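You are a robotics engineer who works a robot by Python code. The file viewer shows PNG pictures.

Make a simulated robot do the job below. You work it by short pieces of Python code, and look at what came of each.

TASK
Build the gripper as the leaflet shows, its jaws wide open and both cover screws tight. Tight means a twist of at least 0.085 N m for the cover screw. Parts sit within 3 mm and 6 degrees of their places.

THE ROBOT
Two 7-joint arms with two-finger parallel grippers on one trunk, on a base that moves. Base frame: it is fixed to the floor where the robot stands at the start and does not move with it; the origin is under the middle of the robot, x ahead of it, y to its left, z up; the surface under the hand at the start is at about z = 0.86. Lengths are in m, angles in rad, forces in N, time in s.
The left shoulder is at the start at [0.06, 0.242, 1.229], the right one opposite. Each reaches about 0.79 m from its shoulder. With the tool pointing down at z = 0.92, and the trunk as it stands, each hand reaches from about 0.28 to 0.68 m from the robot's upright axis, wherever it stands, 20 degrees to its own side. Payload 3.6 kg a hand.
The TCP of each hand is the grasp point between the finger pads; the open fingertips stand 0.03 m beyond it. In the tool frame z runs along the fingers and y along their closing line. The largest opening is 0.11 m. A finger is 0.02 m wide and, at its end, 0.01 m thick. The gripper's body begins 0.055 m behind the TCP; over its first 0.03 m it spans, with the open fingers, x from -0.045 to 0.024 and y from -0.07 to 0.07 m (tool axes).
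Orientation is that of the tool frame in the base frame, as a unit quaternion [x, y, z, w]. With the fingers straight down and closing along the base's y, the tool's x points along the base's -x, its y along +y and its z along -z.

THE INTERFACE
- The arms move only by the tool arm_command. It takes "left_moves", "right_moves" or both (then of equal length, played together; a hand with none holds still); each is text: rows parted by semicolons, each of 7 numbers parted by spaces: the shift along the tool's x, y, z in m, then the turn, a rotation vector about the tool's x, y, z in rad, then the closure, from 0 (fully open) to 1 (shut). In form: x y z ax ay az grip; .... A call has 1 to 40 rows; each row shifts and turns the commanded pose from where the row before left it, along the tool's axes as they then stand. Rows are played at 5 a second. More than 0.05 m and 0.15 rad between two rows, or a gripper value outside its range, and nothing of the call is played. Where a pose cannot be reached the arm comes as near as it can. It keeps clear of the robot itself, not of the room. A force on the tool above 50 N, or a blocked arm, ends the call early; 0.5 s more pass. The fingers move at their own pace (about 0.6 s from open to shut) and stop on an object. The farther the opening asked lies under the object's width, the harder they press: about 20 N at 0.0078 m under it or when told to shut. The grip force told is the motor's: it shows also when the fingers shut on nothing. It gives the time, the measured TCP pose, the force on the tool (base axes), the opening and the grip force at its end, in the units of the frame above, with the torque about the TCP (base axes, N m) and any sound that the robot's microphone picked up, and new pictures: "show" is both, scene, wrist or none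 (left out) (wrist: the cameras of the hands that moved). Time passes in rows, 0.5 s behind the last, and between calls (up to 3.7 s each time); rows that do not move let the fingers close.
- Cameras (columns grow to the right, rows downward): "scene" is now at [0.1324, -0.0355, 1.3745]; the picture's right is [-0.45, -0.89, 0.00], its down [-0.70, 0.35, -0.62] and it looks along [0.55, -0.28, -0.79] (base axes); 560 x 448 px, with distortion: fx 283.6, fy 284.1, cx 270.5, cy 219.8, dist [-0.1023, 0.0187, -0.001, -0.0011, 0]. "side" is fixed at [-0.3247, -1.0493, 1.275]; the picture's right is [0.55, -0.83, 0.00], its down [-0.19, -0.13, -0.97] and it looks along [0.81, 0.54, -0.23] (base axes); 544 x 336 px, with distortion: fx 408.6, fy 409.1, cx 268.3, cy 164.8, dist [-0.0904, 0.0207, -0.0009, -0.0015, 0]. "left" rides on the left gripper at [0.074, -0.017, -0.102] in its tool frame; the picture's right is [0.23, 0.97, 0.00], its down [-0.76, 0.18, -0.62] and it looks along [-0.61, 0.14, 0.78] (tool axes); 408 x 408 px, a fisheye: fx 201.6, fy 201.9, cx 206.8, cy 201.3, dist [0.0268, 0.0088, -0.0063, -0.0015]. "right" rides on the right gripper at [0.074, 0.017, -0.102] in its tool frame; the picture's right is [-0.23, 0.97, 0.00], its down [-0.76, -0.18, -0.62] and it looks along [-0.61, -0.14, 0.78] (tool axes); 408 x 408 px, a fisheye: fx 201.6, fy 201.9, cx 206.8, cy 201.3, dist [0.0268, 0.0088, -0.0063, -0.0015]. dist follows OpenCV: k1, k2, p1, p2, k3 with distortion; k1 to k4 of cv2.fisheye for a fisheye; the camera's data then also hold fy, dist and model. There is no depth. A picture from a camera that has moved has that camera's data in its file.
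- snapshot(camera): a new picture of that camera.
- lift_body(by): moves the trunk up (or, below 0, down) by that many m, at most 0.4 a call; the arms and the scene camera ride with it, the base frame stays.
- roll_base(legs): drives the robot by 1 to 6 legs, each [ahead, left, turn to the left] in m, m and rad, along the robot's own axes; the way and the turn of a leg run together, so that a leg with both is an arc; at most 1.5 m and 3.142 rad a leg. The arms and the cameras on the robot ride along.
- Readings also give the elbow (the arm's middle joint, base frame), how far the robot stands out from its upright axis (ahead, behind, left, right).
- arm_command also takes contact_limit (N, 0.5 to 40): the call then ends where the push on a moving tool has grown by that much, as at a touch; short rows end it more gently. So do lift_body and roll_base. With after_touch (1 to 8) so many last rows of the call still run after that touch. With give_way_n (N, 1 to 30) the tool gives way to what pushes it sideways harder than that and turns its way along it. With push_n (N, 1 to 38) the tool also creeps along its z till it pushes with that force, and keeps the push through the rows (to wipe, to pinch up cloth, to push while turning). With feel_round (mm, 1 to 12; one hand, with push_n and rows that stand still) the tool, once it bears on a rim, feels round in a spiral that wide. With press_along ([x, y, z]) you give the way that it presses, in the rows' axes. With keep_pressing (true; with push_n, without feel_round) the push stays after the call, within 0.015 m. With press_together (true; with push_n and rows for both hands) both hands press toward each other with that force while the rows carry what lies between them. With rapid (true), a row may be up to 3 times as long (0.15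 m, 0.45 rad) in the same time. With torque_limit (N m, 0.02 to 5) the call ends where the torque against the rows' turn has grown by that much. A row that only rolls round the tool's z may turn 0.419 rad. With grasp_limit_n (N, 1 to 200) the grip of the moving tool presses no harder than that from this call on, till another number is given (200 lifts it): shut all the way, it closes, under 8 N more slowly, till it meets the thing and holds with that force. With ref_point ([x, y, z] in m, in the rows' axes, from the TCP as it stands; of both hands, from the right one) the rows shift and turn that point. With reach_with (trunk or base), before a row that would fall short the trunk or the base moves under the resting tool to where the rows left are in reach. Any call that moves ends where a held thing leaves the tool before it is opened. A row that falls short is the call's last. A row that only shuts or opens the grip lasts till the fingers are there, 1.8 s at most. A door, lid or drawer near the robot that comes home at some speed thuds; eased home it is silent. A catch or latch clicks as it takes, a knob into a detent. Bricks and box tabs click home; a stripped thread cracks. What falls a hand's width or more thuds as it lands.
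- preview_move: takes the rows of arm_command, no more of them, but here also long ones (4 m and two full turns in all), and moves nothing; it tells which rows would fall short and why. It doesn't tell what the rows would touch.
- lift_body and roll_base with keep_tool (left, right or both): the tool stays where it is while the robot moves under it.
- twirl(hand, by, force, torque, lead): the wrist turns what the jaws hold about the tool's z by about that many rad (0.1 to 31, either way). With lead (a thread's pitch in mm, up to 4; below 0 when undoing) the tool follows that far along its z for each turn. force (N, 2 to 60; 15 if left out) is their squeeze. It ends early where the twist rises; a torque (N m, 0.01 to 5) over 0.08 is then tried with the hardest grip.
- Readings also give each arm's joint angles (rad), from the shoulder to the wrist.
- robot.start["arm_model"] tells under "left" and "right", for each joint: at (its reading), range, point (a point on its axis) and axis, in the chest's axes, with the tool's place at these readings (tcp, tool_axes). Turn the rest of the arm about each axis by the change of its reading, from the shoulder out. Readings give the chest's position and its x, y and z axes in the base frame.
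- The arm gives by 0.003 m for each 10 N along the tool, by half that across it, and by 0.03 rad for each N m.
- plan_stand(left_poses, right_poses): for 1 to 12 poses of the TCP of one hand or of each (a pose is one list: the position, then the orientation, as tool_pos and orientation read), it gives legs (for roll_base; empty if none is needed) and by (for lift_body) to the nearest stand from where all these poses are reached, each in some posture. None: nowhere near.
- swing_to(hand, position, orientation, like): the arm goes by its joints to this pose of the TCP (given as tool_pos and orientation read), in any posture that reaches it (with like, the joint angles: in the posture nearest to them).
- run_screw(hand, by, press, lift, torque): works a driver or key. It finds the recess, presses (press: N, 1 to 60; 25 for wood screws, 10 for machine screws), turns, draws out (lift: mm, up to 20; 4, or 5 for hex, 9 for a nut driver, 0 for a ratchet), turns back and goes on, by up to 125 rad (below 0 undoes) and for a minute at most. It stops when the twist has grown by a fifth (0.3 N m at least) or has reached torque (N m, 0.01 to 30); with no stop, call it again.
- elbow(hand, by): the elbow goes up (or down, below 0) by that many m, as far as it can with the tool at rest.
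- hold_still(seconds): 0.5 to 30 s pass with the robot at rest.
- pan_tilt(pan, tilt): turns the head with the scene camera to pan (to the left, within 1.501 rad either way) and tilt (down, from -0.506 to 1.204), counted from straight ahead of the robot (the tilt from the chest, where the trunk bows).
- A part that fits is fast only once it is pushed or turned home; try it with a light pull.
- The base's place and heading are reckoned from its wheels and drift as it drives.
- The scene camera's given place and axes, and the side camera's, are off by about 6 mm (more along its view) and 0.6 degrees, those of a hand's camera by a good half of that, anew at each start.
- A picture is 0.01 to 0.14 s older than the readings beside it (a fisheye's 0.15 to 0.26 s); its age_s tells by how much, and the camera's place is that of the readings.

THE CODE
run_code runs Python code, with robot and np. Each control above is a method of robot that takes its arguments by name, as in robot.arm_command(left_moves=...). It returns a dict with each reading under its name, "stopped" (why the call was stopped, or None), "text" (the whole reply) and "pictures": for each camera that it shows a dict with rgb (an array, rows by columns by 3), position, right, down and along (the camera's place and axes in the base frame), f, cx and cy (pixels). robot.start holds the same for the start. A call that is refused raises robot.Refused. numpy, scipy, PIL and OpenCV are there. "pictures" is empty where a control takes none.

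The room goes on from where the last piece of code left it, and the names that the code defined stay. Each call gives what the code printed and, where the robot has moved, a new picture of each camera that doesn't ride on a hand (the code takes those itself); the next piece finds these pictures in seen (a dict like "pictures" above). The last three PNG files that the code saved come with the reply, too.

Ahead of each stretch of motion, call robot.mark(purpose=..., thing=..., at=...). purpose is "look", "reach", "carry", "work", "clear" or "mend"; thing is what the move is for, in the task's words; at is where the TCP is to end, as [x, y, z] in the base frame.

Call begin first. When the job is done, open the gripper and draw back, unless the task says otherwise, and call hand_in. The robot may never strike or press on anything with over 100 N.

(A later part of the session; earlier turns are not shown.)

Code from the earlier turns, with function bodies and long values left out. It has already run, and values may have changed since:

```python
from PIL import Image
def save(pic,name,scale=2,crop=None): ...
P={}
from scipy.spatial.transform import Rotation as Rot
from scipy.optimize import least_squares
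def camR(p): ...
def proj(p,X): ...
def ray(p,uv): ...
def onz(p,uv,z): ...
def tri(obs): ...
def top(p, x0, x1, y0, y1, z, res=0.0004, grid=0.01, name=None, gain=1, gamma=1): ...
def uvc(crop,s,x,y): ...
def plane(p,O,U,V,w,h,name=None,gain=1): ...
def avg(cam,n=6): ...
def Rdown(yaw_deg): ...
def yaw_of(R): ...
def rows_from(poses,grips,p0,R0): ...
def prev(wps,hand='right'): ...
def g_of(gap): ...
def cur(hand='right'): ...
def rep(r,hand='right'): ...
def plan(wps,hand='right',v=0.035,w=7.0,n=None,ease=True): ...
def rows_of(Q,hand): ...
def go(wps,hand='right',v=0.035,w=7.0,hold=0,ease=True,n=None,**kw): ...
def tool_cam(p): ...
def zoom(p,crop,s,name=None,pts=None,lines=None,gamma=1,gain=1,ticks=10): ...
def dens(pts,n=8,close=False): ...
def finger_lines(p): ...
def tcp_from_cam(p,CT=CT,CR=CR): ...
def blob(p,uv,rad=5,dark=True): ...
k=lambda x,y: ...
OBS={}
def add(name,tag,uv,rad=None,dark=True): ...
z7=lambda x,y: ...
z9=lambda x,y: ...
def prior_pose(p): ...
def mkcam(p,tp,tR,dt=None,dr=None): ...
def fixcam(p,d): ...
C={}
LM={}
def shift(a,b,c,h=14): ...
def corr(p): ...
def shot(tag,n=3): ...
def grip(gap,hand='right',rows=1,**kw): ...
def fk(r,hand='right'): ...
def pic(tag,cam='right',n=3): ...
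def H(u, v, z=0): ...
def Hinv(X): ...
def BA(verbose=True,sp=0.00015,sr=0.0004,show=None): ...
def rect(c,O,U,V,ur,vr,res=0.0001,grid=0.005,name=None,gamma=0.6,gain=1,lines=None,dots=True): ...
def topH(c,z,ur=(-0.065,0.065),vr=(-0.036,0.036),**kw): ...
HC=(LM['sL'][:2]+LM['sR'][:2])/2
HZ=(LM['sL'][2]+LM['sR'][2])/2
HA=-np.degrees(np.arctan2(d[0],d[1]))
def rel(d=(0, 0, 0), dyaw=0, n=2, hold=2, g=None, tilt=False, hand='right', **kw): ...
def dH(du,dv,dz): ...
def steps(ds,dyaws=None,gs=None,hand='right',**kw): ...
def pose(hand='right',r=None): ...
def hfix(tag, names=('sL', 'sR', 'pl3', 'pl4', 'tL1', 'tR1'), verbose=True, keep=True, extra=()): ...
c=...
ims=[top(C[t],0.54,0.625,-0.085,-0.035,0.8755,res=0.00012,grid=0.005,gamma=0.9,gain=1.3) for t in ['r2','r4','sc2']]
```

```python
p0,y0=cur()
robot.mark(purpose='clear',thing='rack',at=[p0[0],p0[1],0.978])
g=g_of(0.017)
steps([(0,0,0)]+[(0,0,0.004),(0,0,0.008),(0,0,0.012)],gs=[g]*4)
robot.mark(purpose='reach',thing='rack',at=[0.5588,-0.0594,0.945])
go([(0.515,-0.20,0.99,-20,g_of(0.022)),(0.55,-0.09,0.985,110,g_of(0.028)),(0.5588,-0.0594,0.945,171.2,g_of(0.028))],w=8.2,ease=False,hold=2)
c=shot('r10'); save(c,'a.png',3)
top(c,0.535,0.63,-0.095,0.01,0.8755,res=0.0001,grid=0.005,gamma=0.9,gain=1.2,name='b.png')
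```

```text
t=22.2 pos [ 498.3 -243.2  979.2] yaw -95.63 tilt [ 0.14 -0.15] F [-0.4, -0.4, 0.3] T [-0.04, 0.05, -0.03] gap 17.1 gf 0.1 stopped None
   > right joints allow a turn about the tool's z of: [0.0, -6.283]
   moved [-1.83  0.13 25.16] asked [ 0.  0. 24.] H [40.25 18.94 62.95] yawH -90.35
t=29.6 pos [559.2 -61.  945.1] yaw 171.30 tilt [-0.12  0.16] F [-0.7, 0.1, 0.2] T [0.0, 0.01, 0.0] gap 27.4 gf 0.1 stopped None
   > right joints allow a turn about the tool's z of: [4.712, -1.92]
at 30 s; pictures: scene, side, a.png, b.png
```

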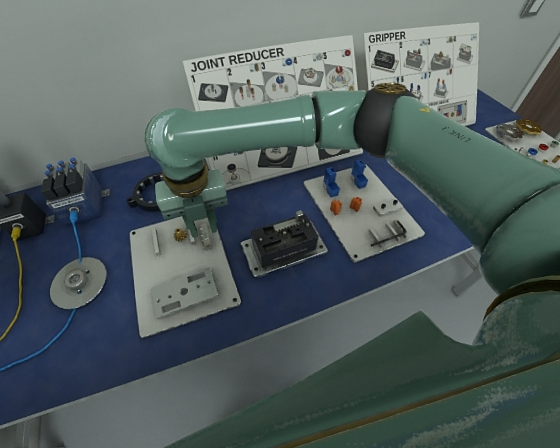

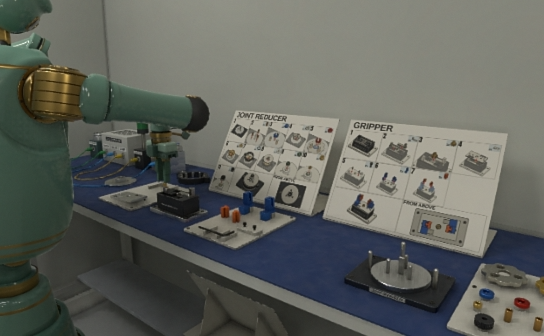

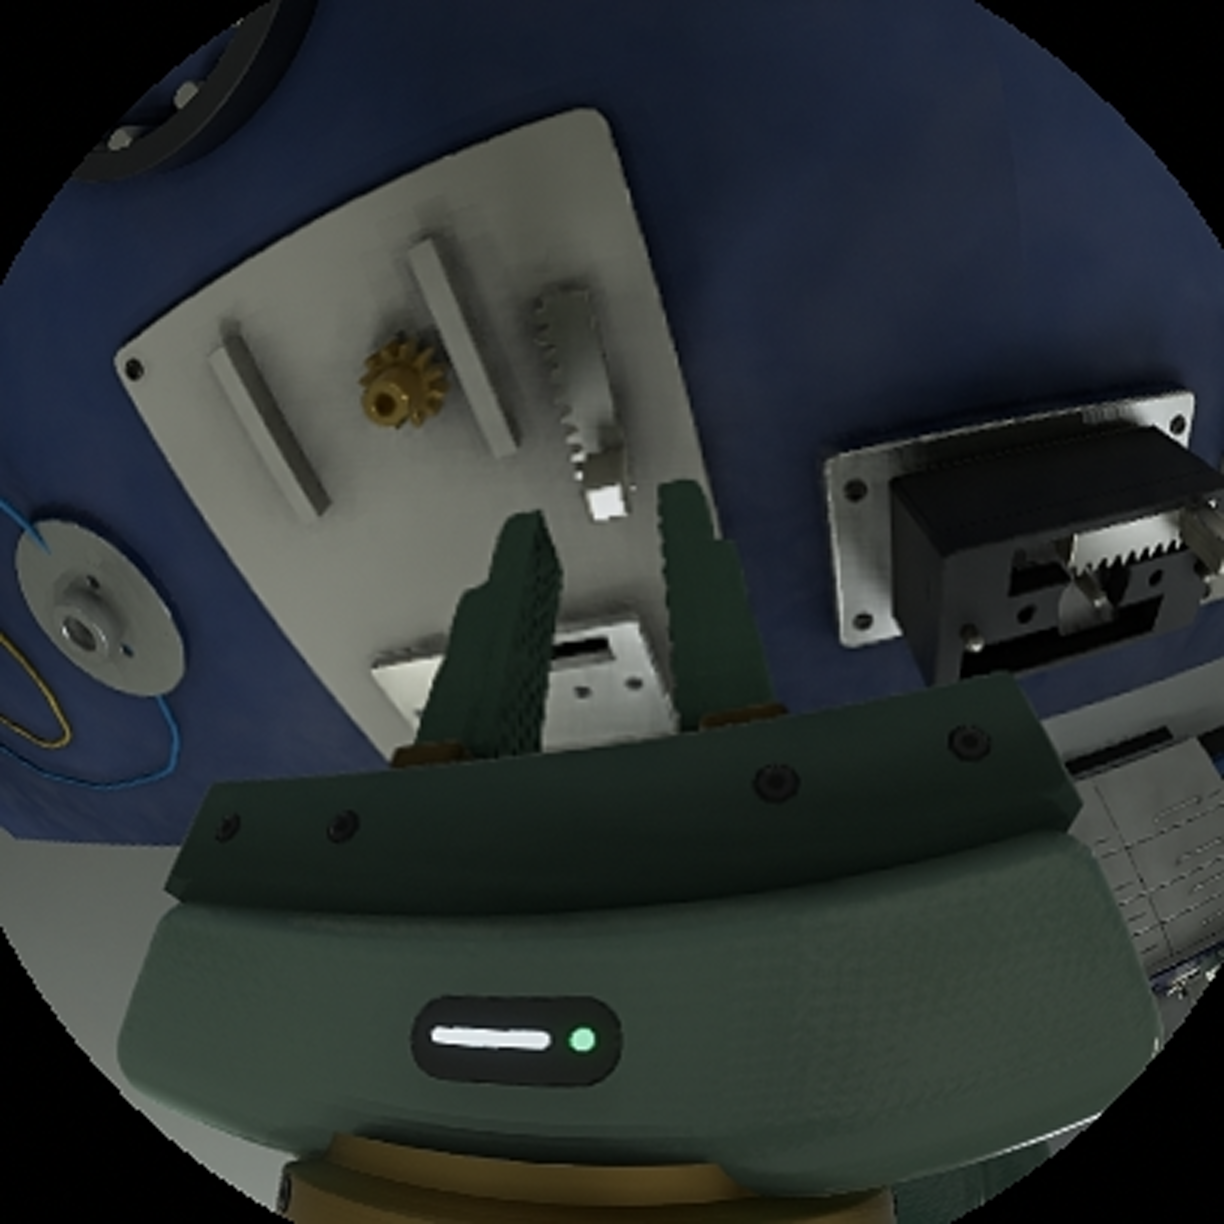

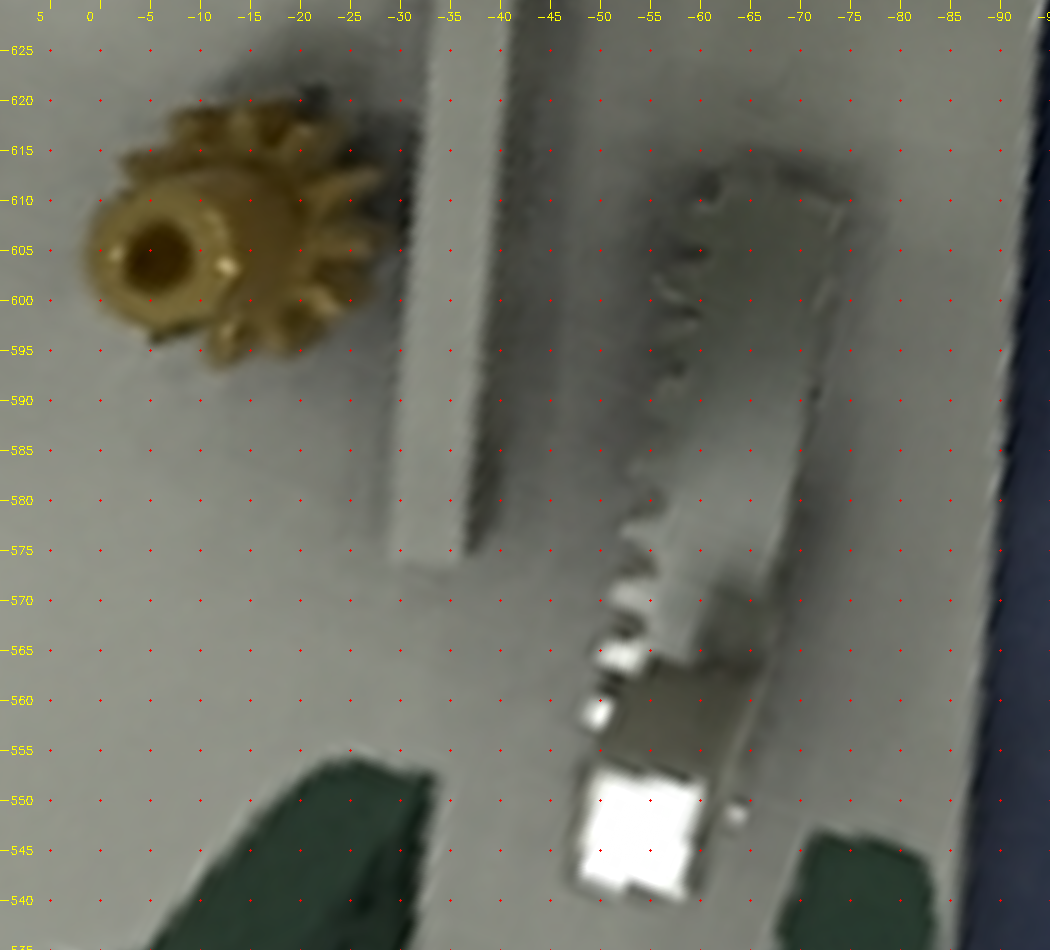

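```python
for a in [('tL2','r10',k(134,370),5),('pl4','r10',k(855,490),5.5),('pl3','r10',k(863,621),4.5),('pl2','r10',k(1178,425),4.5),('sL','r10',k(1026,613),4.5),('sR','r10',k(1156,578),4),('pin_b','r10',k(385,404),4.5),('postB','r10',k(606,503),None),('cv1','r10',k(634,683),None),('cv2','r10',k(583,692),None),('ra1','r10',k(506,453),None)]:
    print(a[:2],np.round(np.array(a[2]),1),np.round(add(*a),2))
s=BA(True,sp=0.0006,sr=0.001)
def sethouse():
    global HC,HZ,HA
    HC=(LM['sL'][:2]+LM['sR'][:2])/2; HZ=(LM['sL'][2]+LM['sR'][2])/2; d=LM['sL']-LM['sR']; HA=-np.degrees(np.arctan2(d[0],d[1])); print('housing',HC,HZ,HA,np.linalg.norm(d))
sethouse()
c=C['r10']; print(c['tR'].inv().apply(LM['postB']-c['tp'])*1000, c['tp'])
```

```text
('tL2', 'r10') [ 44.3 123. ] [ 44.2  122.72]
('pl4', 'r10') [284.7 163. ] [284.79 163.03]
('pl3', 'r10') [287.3 206.7] [287.17 206.71]
('pl2', 'r10') [392.3 141.3] [392.11 141.22]
('sL', 'r10') [341.7 204. ] [341.55 204.37]
('sR', 'r10') [385.  192.3] [384.73 192.19]
('pin_b', 'r10') [128.  134.3] [127.8  134.38]
('postB', 'r10') [201.7 167.3] [201.67 167.33]
('cv1', 'r10') [211.  227.3] [211.   227.33]
('cv2', 'r10') [194.  230.3] [194.   230.33]
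('ra1', 'r10') [168.3 150.7] [168.33 150.67]
cost 31.1 n 155 dt [1.08 4.2  3.54] +- [0.49 0.45 0.96] dr [0.12 0.25 0.12] fw [ 0.83  0.92 -0.15  0.19 -0.23]
r1 [-0.35  0.04 -0.06] [ 0.    0.01 -0.02]
r10 [0.6  0.27 0.8 ] [0.01 0.   0.01]
r2 [ 0.39  0.5  -0.5 ] [-0.03  0.01  0.03]
r3 [-1.18 -0.04  0.31] [0.11 0.04 0.13]
r4 [-0.02 -0.37 -0.96] [-0.01  0.   -0.01]
r6 [-0.63  0.72 -0.47] [-0.01  0.01  0.02]
r7 [ 0.29 -1.16  0.37] [ 0. -0. -0.]
r8 [ 0.44  0.3  -0.21] [-0. -0. -0.]
r9 [-0.05 -0.17  0.59] [ 0. -0. -0.]
sc2 [-5.34 -1.54 -3.9 ] [ 0.39 -0.09  0.56]
tL1 [420.2 -64.7 865.4] [0.5 0.5 1.1]
tL2 [664.5  83.5 864.5] [0.8 0.7 1.2]
tR1 [ 396.3 -323.   865.8] [0.6 0.7 1.3]
pl1 [ 446.7 -269.4  869.6] [0.8 0.7 1.9]
pl2 [ 505.8 -275.   869.7] [0.6 0.7 1.2]
sR [ 479.9 -228.3  915. ] [0.4 0.4 1.1]
sL [ 485.1 -172.8  915. ] [0.4 0.4 1.1]
cv0 [473.7  16.4 873.6] [0.6 0.6 1.2]
pl4 [ 519.1 -132.   869.7] [0.4 0.4 1.1]
pl3 [ 459.3 -126.2  869. ] [0.5 0.5 1.2]
pin_b [606.9 -11.3 887.4] [0.5 0.5 1.1]
cv1 [469.5 -33.  876.8] [0.6 0.6 1.2]
cv2 [471.5 -11.  875.7] [0.7 0.6 1.2]
cv3 [476.   44.  871.9] [0.8 0.6 1.4]
cv4 [478.1  65.9 871.1] [0.8 0.7 1.4]
dR [ 477.8 -250.1  921.4] [1.1 1.2 3.6]
dL [ 487.2 -151.   922.3] [0.6 0.7 1.9]
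pin [ 482.1 -200.5  918.2] [0.7 0.7 2. ]
ra1 [574.6 -32.  876.1] [0.6 0.6 1.3]
postB [558.1 -58.5 896.6] [0.6 0.6 1.2]
postA [553.2  -9.5 896.9] [0.6 1.  1.8]
[('r3', 'fing', array([-0.5,  1.3])), ('r6', 'fing', array([ 0.34, -0.75])), ('r6', 'fing', array([0.14, 0.85]))]
housing [ 0.48249205 -0.20055618] 0.9150387411914758 -5.3956679621807275 0.055750593537873074
[-1.89157052 -1.81944719 49.28440297] [ 0.55975489 -0.06073706  0.94585778]
at 30 s; pictures: none, as the robot has not moved
```

```python
def goc(c,target,yaw,g=None,n=4,hold=1,**kw):
    # move so that the TCP (as fixed in picture c) ends at target
    return rel(np.array(target)-c['tp'],yaw-(yaw_of(c['tR'])+360*round((yaw-yaw_of(c['tR']))/360)),n=n,hold=hold,g=g,**kw)
robot.mark(purpose='reach',thing='rack',at=[0.5581,-0.0585,0.915])
goc(C['r10'],[0.5581,-0.0585,0.9152],169.9,g=g_of(0.024),n=4,hold=1)
grip(0,rows=2)
c=shot('r11'); zoom(c,(150,70,280,230),7,'a.png',gamma=0.8)
```

```text
t=31.0 pos [558.4 -58.  915.3] yaw 170.13 tilt [-0.28  0.12] F [0.2, -0.8, 0.0] T [0.01, -0.01, 0.0] gap 24.4 gf 0.1 stopped None
   > right joints allow a turn about the tool's z of: [4.712, -1.745]
   moved [ -0.73   2.99 -29.8 ] asked [ -1.65   2.24 -30.66] H [-149.05   62.19    0.22] yawH 175.53
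t=31.8 pos [559.1 -59.1 915.4] yaw 169.53 tilt [-0.23  0.17] F [0.3, -0.1, -0.1] T [0.03, -0.02, 0.0] gap 11.1 gf 19.7 stopped None
   > right joints allow a turn about the tool's z of: [4.712, -1.745]
at 32 s; pictures: scene, side, a.png
```

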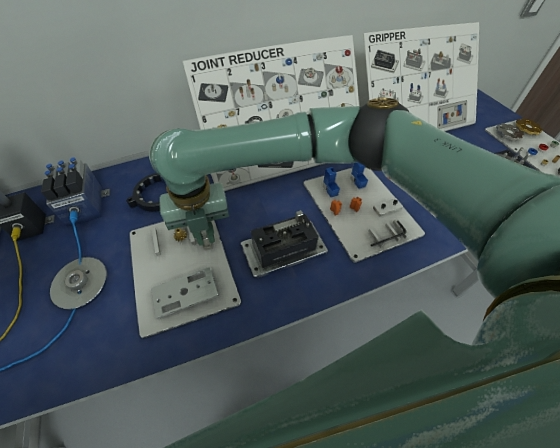

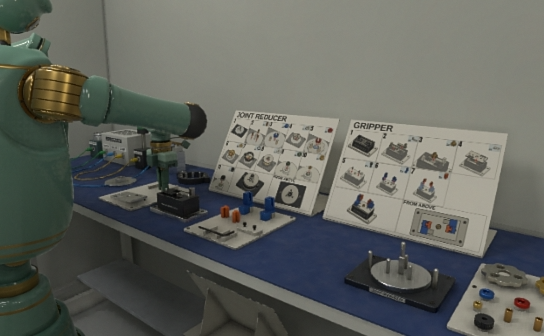

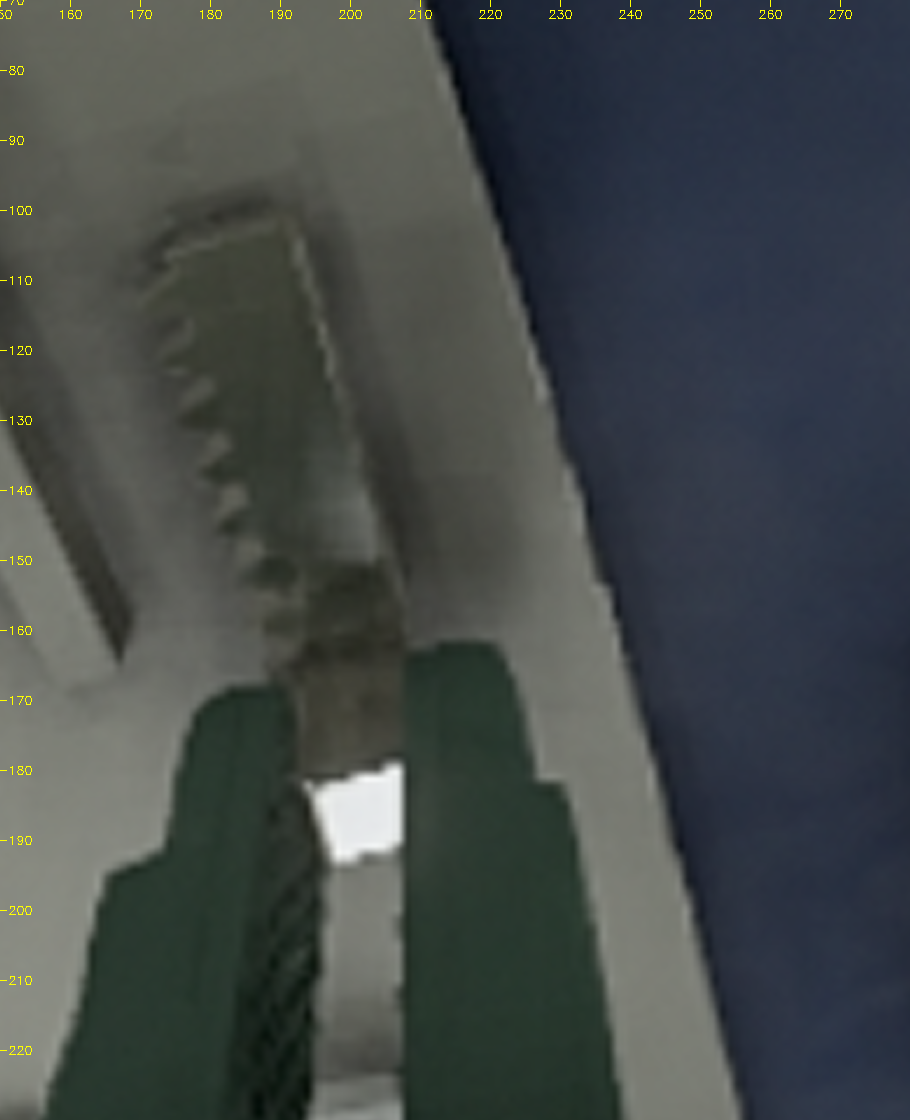

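```python
tg=H(-0.0377,-0.0213)
robot.mark(purpose='carry',thing='rack',at=[tg[0],tg[1],0.954])
go([(0.556,-0.061,0.96,165),(0.525,-0.095,0.99,130),(0.474,-0.152,0.988,90),(tg[0],tg[1],0.972,84.2)],v=0.03,hold=3)
c=shot('r12'); save(c,'a.png',3)
c=hfix('r12',('sL','sR','pl2'))
zb=c['tp'][2]-(0.0505); print((zb-HZ)*1000)
im1=topH(c,0,vr=(-0.036,0.036),gamma=0.5); im2=topH(c,zb+0.010-HZ,vr=(-0.036,0),gamma=0.6)
Image.fromarray(np.vstack([im1,im2])).save('b.png')
```

```text
t=36.1 pos [ 464.3 -160.1  973.8] yaw 84.51 tilt [ 0.01 -0.01] F [0.0, 0.3, -1.6] T [0.0, -0.01, 0.01] gap 11.1 gf 19.8 stopped None
   > right joints allow a turn about the tool's z of: [2.793, -3.84]
r12 fix [0.19 0.3  0.03] [-0.    0.01 -0.05] TCP H [-38.88 -21.71  58.78] yawH 89.85 [('sL', [-2.6, 0.0]), ('sR', [0.4, 0.2]), ('pl2', [0.1, -0.9])]
8.28050746805764
at 36 s; pictures: scene, side, a.png, b.png
```

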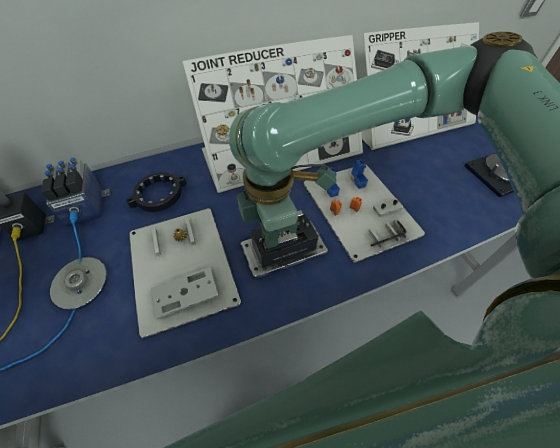

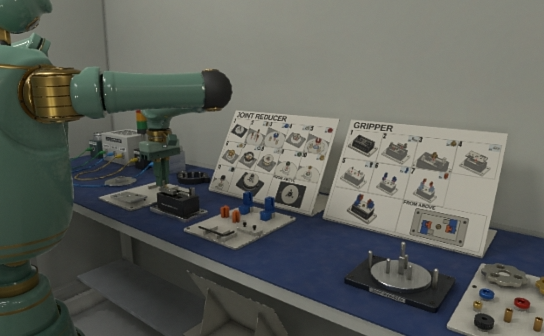

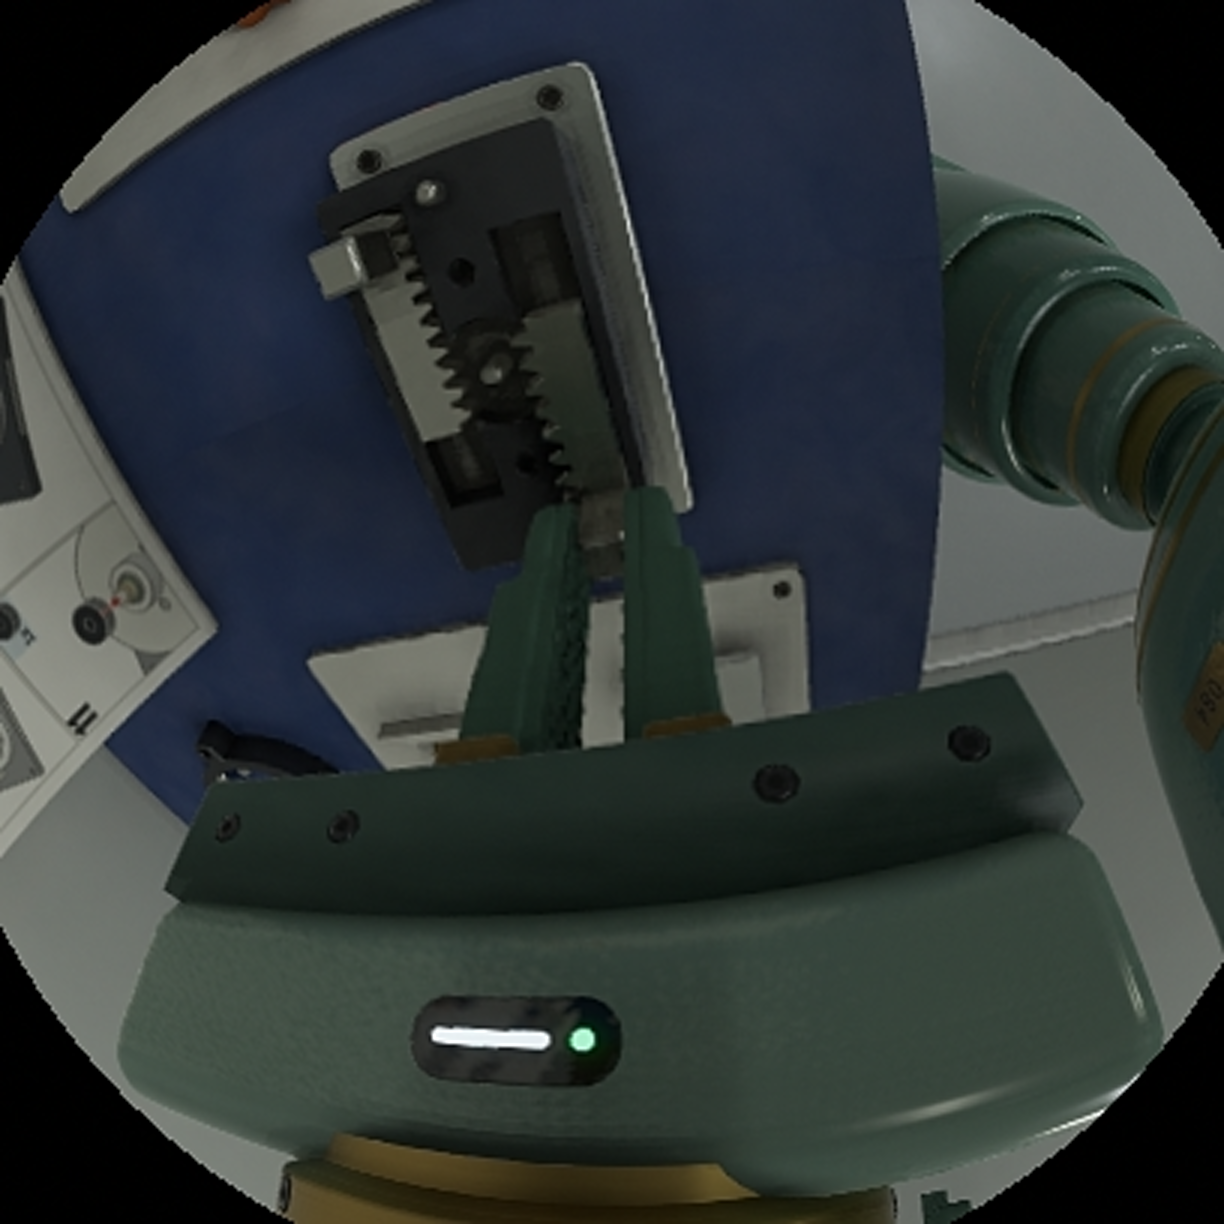

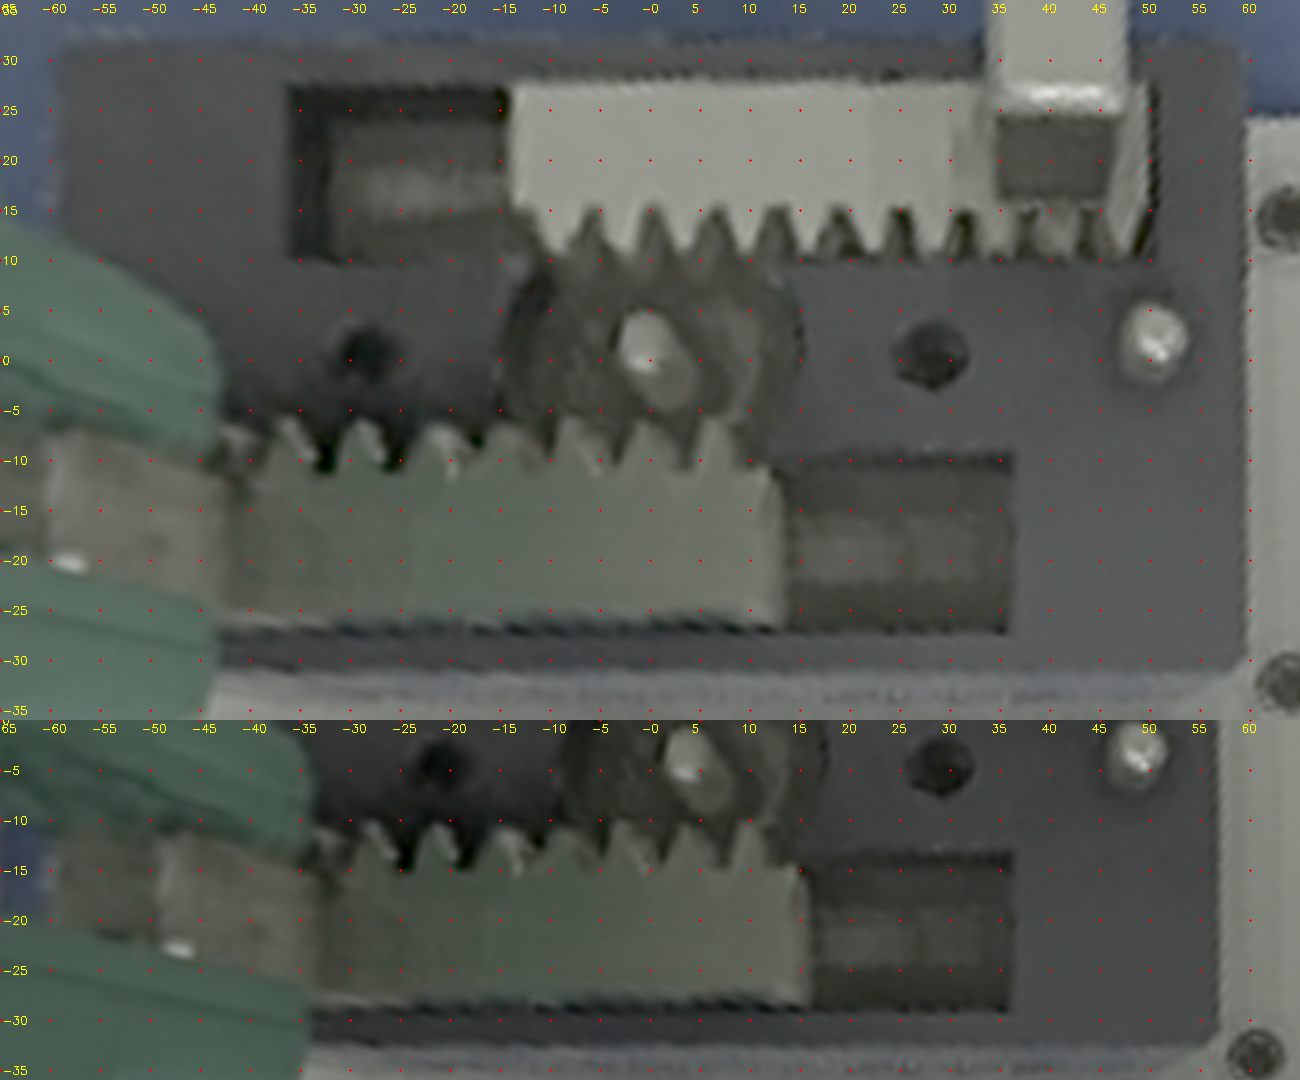

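```python
OBS['sL'].pop('r12',None)
sl=proj(C['r12'],H(-0.0283,0.0005))
for a in [('pl1','r12',k(550,97),5.8),('pl2','r12',k(368,161),5.5),('tL1','r12',k(781,589),4.2),('sR','r12',k(461,271),6),('sL','r12',sl,None),('dR','r12',k(427,191),None),('pin','r12',k(494,373),None)]:
    print(a[:2],np.round(np.array(a[2]),1),np.round(add(*a),2))
s=BA(False,sp=0.0006,sr=0.001); sethouse()
for t in ['r6','r7','r8','r9','r12']: print(t,np.round(Hinv(C[t]['tp'])*1000,2),round(yaw_of(C[t]['tR'])-HA,2))
def topT(c,z,xr,yr,**kw):
    M=c['tR'].as_matrix(); return rect(c,c['tp']+M[:,2]*z,M[:,0],-M[:,1],xr,yr,**kw)
ims=[topT(C[t],0.0395,(0,0.065),(-0.012,0.016),res=0.00006,gamma=0.6) for t in ['r6','r12']]
Image.fromarray(np.vstack(ims)).save('a.png')
im1=topH(C['r12'],0,vr=(-0.036,0.036),gamma=0.5,name='b.png')
```

```text
('pl1', 'r12') [183.  32.] [182.72  32.22]
('pl2', 'r12') [122.3  53.3] [122.8   53.93]
('tL1', 'r12') [260. 196.] [260.23 196.18]
('sR', 'r12') [153.3  90. ] [153.62  90.21]
('sL', 'r12') [175.1 154.1] [175.09 154.11]
('dR', 'r12') [142.   63.3] [142.    63.33]
('pin', 'r12') [164.3 124. ] [164.33 124.  ]
cost 33.0 n 169 dt [0.92 4.32 3.58] +- [0.41 0.37 0.93] dr [0.14 0.28 0.13] fw [ 0.82  0.9  -0.15  0.15 -0.17]
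housing [ 0.4825158  -0.20067791] 0.9149289901138096 -5.460281567748686 0.055890757278370666
r6 [34.61 22.24 60.89] -89.66
r7 [39.45 21.67 55.  ] -90.17
r8 [37.68 21.42 39.98] -90.2
r9 [40.97 21.58 39.76] -90.28
r12 [-38.75 -22.03  58.53] 89.97
at 36 s; pictures: a.png, b.png
```

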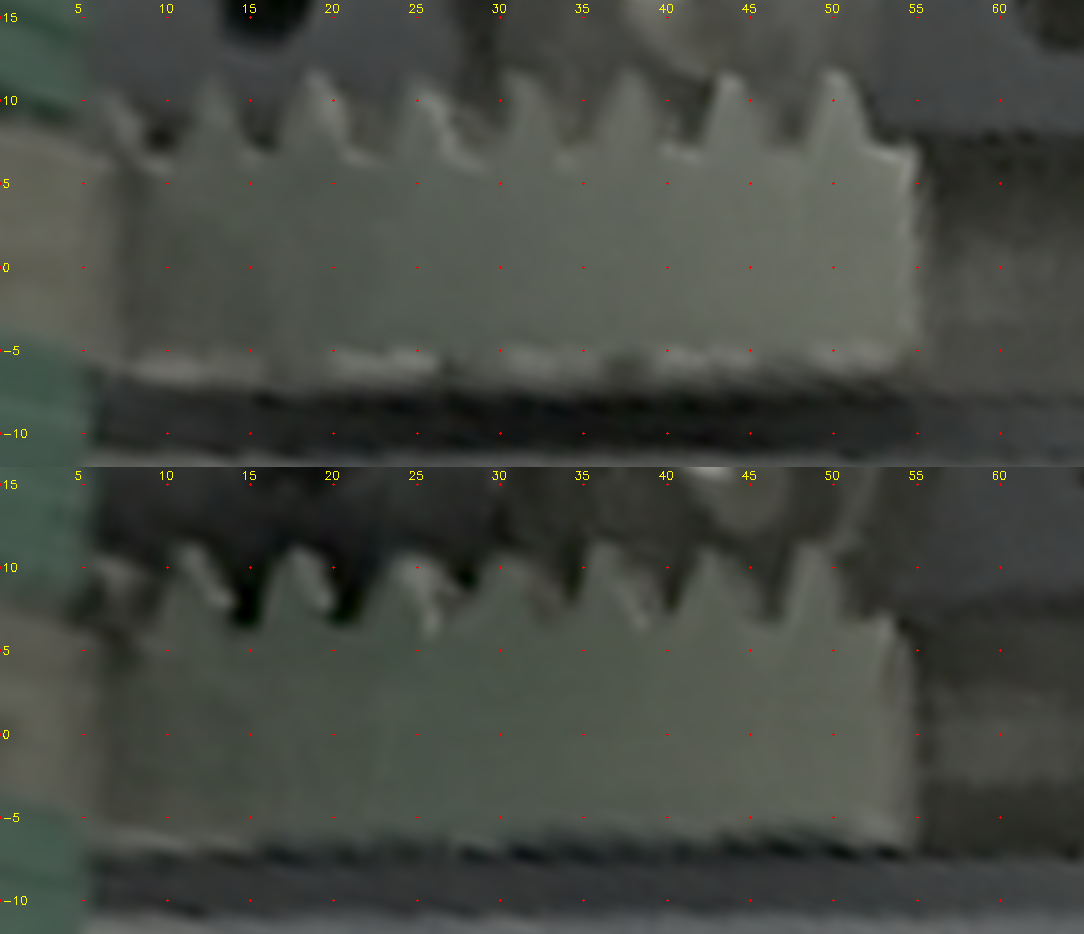

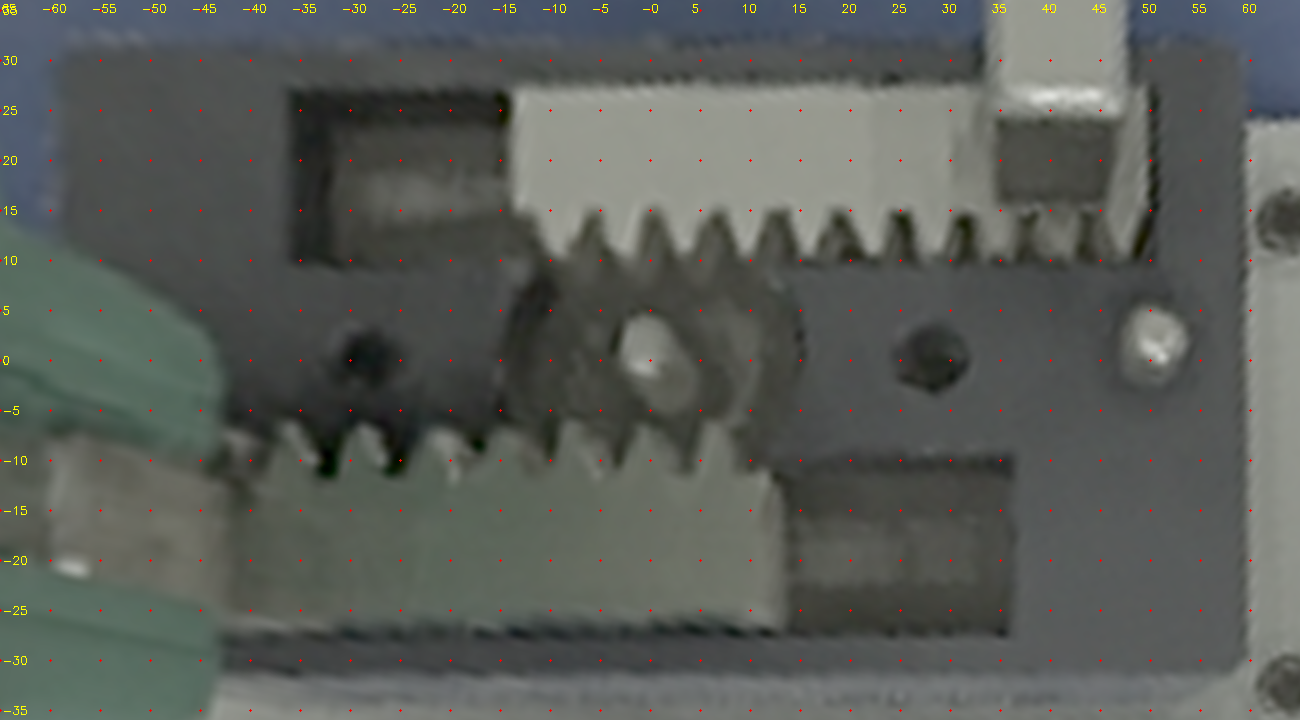

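```python
r=steps([dH(0.6,0.25,-2)]*2+[dH(0,0,-1)]*18,dyaws=[-0.1]*2+[0]*18,contact_limit=3)
```

```text
t=38.3 pos [ 465.  -161.1  964.9] yaw 84.03 tilt [-0.06  0.05] F [-0.3, -0.6, -0.9] T [0.0, 0.0, 0.0] gap 11.1 gf 19.8 stopped stopped in row 8 (right hand): the force on the tool changed by as much as was asked; the commanded pose now lies on the row's line, as far along as the tool got
   > right joints allow a turn about the tool's z of: [2.793, -3.491]
   > stopped in row 8 (right hand): the force on the tool changed by as much as was asked; the commanded pose now lies on the row's line, as far along as the tool got
   moved [ 0.68 -1.02 -8.84] asked [  0.38  -1.24 -22.  ] H [-37.72 -21.18  50.02] yawH 89.50
at 38 s; pictures: scene, side
```

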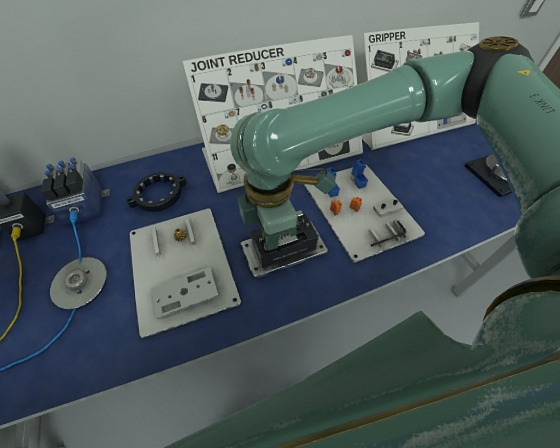

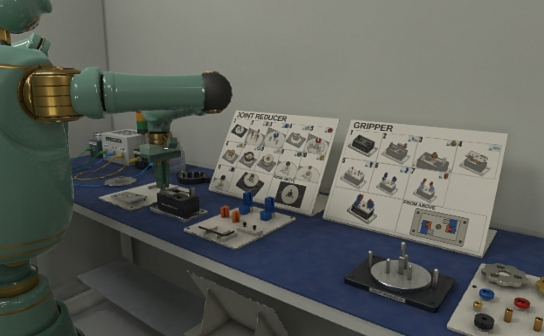

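```python
c=shot('r13'); c=hfix('r13',('sR','pl1','sL'),keep=False)
topH(c,0,name='a.png',gamma=0.5)
```

```text
r13 fix [0.06 0.12 0.37] [ 0.01  0.   -0.05] TCP H [-37.85 -21.13  50.39] yawH 89.45 [('sR', [0.3, -0.1]), ('pl1', [0.2, -0.2]), ('sL', [-0.9, 0.2])]
at 38 s; pictures: a.png
```

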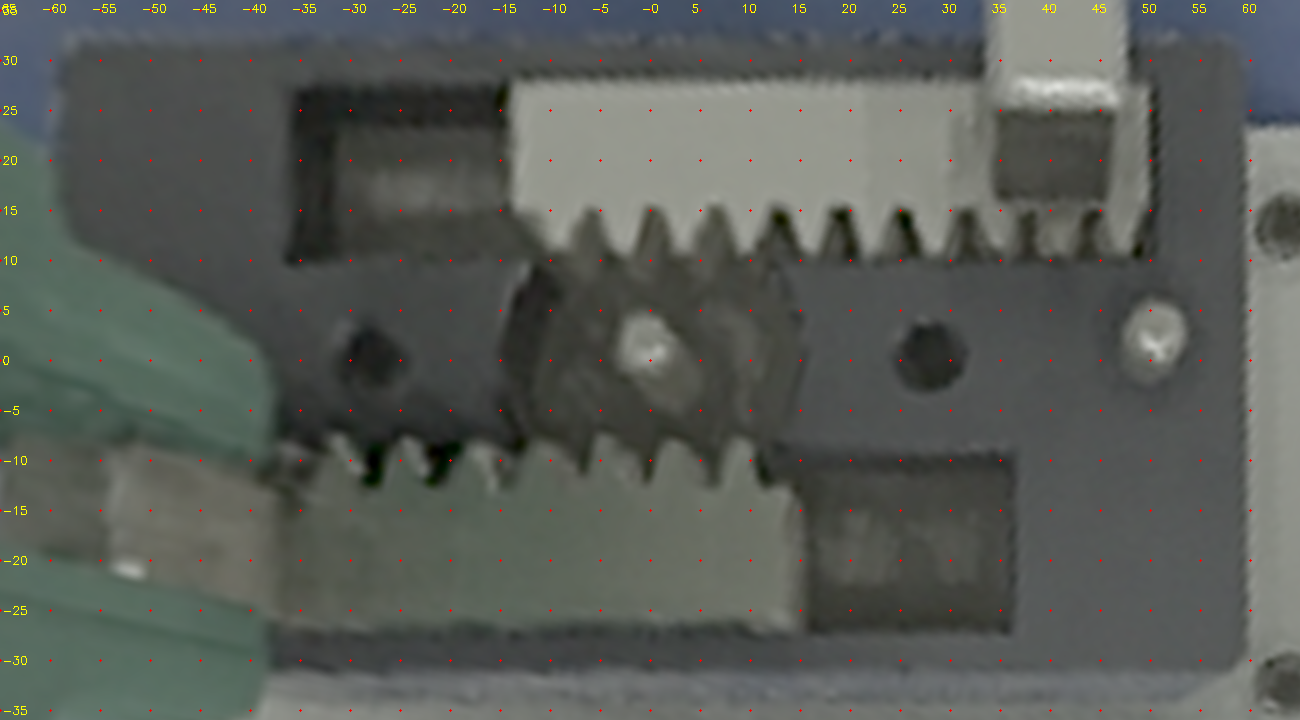

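```python
r=steps([dH(0,-0.25,0.1)]*2+[dH(0,0,-1)]*14,dyaws=[0.15]*2+[0]*14,contact_limit=3)
```

```text
t=39.6 pos [ 464.4 -161.6  964.8] yaw 84.53 tilt [0.27 0.16] F [-0.6, -0.6, -1.2] T [0.04, -0.03, 0.01] gap 11.1 gf 19.2 stopped stopped in row 4 (right hand): the force on the tool changed by as much as was asked; the commanded pose now lies on the row's line, as far along as the tool got
   > right joints allow a turn about the tool's z of: [2.793, -3.491]
   > stopped in row 4 (right hand): the force on the tool changed by as much as was asked; the commanded pose now lies on the row's line, as far along as the tool got
   moved [-0.59 -0.46 -0.1 ] asked [ -0.5    0.05 -13.8 ] H [-37.2  -21.72  49.92] yawH 89.99
at 40 s; pictures: scene, side
```

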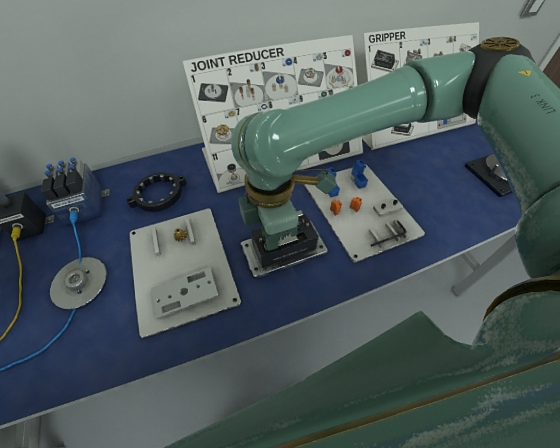

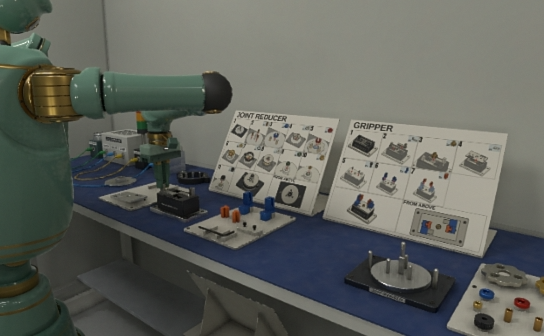

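```python
c=shot('r14'); c=hfix('r14',('sR','pl1','sL'),keep=False)
for cc in [(153,95),(185,35),(165,128),(140,135),(260,200),(185,125),(195,145)]: print(cc,np.round(shift(P['r13'],P['r14'],cc,12),2))
ims=[topH(C[t],z,ur=(-0.045,0.04),vr=(-0.034,-0.004),res=0.00007,gamma=0.5) for t,z in [('r14',0),('r14',0.0112)]]
Image.fromarray(np.vstack(ims)).save('a.png')
ims=[topT(C[t],0.0395,(0,0.065),(-0.012,0.016),res=0.00006,gamma=0.6) for t in ['r12','r14']]
Image.fromarray(np.vstack(ims)).save('b.png')
```

```text
r14 fix [-0.    0.07  0.34] [ 0.01  0.01 -0.04] TCP H [-37.27 -21.73  50.26] yawH 89.95 [('sR', [0.3, -0.1]), ('pl1', [0.2, -0.1]), ('sL', [-0.7, 0.2])]
(153, 95) [0.3  0.27]
(185, 35) [0.99 0.19]
(165, 128) [0.14 0.27]
(140, 135) [0.19 0.19]
(260, 200) [-0.74  0.68]
(185, 125) [0.1  0.06]
(195, 145) [-0.09 -0.2 ]
at 40 s; pictures: a.png, b.png
```

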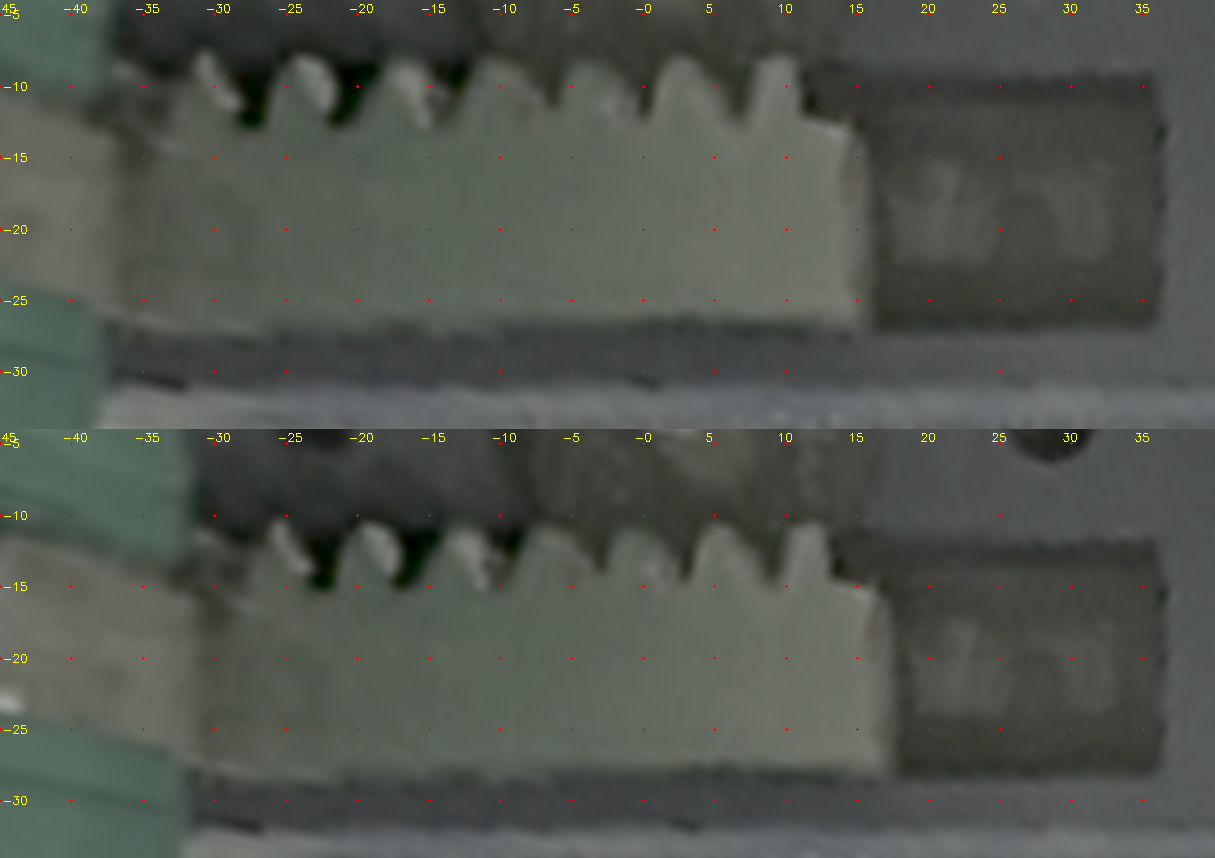

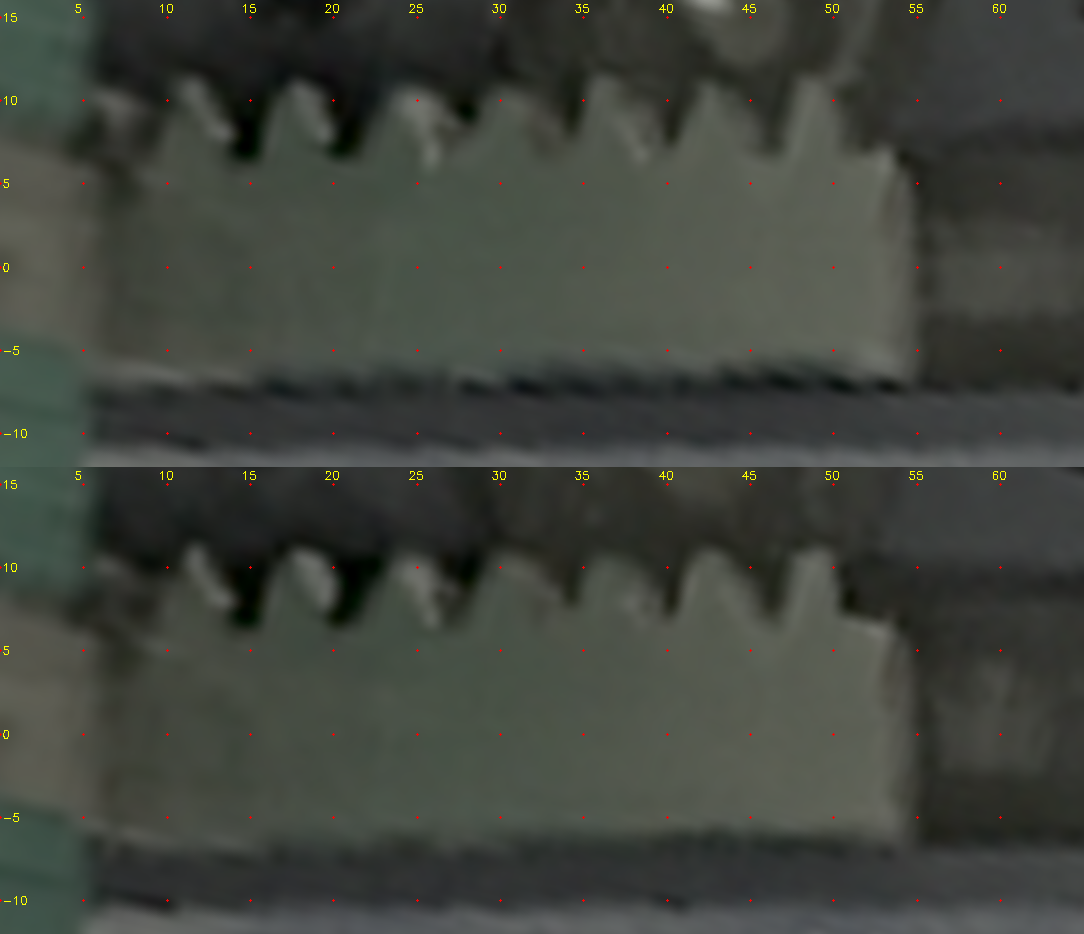

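```python
r=steps([dH(0,0.5,0.2)]*2+[dH(0,0,-1)]*14,contact_limit=3)
```

```text
t=43.0 pos [ 465.  -161.3  955.2] yaw 84.46 tilt [0.26 0.17] F [0.2, -0.6, -0.7] T [0.02, -0.02, -0.01] gap 11.1 gf 19.9 stopped stopped in row 14 (right hand): the force on the tool changed by as much as was asked; the commanded pose now lies on the row's line, as far along as the tool got
   > right joints allow a turn about the tool's z of: [2.793, -3.491]
   > stopped in row 14 (right hand): the force on the tool changed by as much as was asked; the commanded pose now lies on the row's line, as far along as the tool got
   moved [ 0.61  0.25 -9.63] asked [  1.   -0.1 -13.6] H [-37.51 -21.13  40.29] yawH 89.92
at 43 s; pictures: scene, side
```

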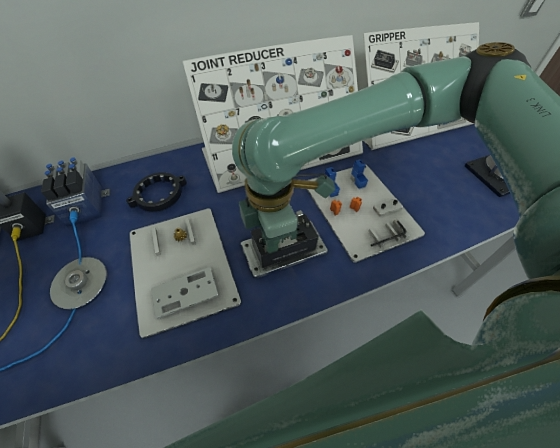

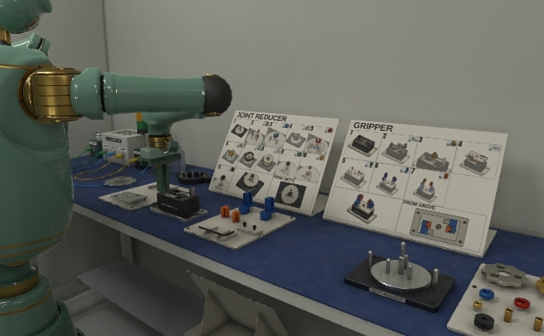

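```python
robot.mark(purpose='work',thing='rack',at=list(H(-0.040,-0.021,0.040)))
r=steps([dH(-0.6,0,0.05)]*6+[dH(0,0,0)]*2,contact_limit=3)
c=shot('r15'); c=hfix('r15',('sR','pl1','sL'),keep=False)
topH(c,0,name='a.png',gamma=0.5)
```

```text
t=44.6 pos [ 465.  -158.9  955. ] yaw 84.44 tilt [0.44 0.04] F [1.8, 0.3, -0.6] T [-0.06, -0.03, -0.03] gap 11.1 gf 20.6 stopped stopped in row 6 (right hand): the force on the tool changed by as much as was asked; the commanded pose now lies on the row's line, as far along as the tool got
   > right joints allow a turn about the tool's z of: [2.793, -3.491]
   > stopped in row 6 (right hand): the force on the tool changed by as much as was asked; the commanded pose now lies on the row's line, as far along as the tool got
   moved [-0.03  2.45 -0.17] asked [0.34 3.58 0.3 ] H [-39.95 -21.4   40.12] yawH 89.90
r15 fix [ 0.18 -0.46  0.19] [-0.    0.   -0.03] TCP H [-39.51 -21.18  40.31] yawH 89.87 [('sR', [0.1, -0.0]), ('pl1', [0.2, -0.1]), ('sL', [-0.3, 0.1])]
at 45 s; pictures: scene, side, a.png
```

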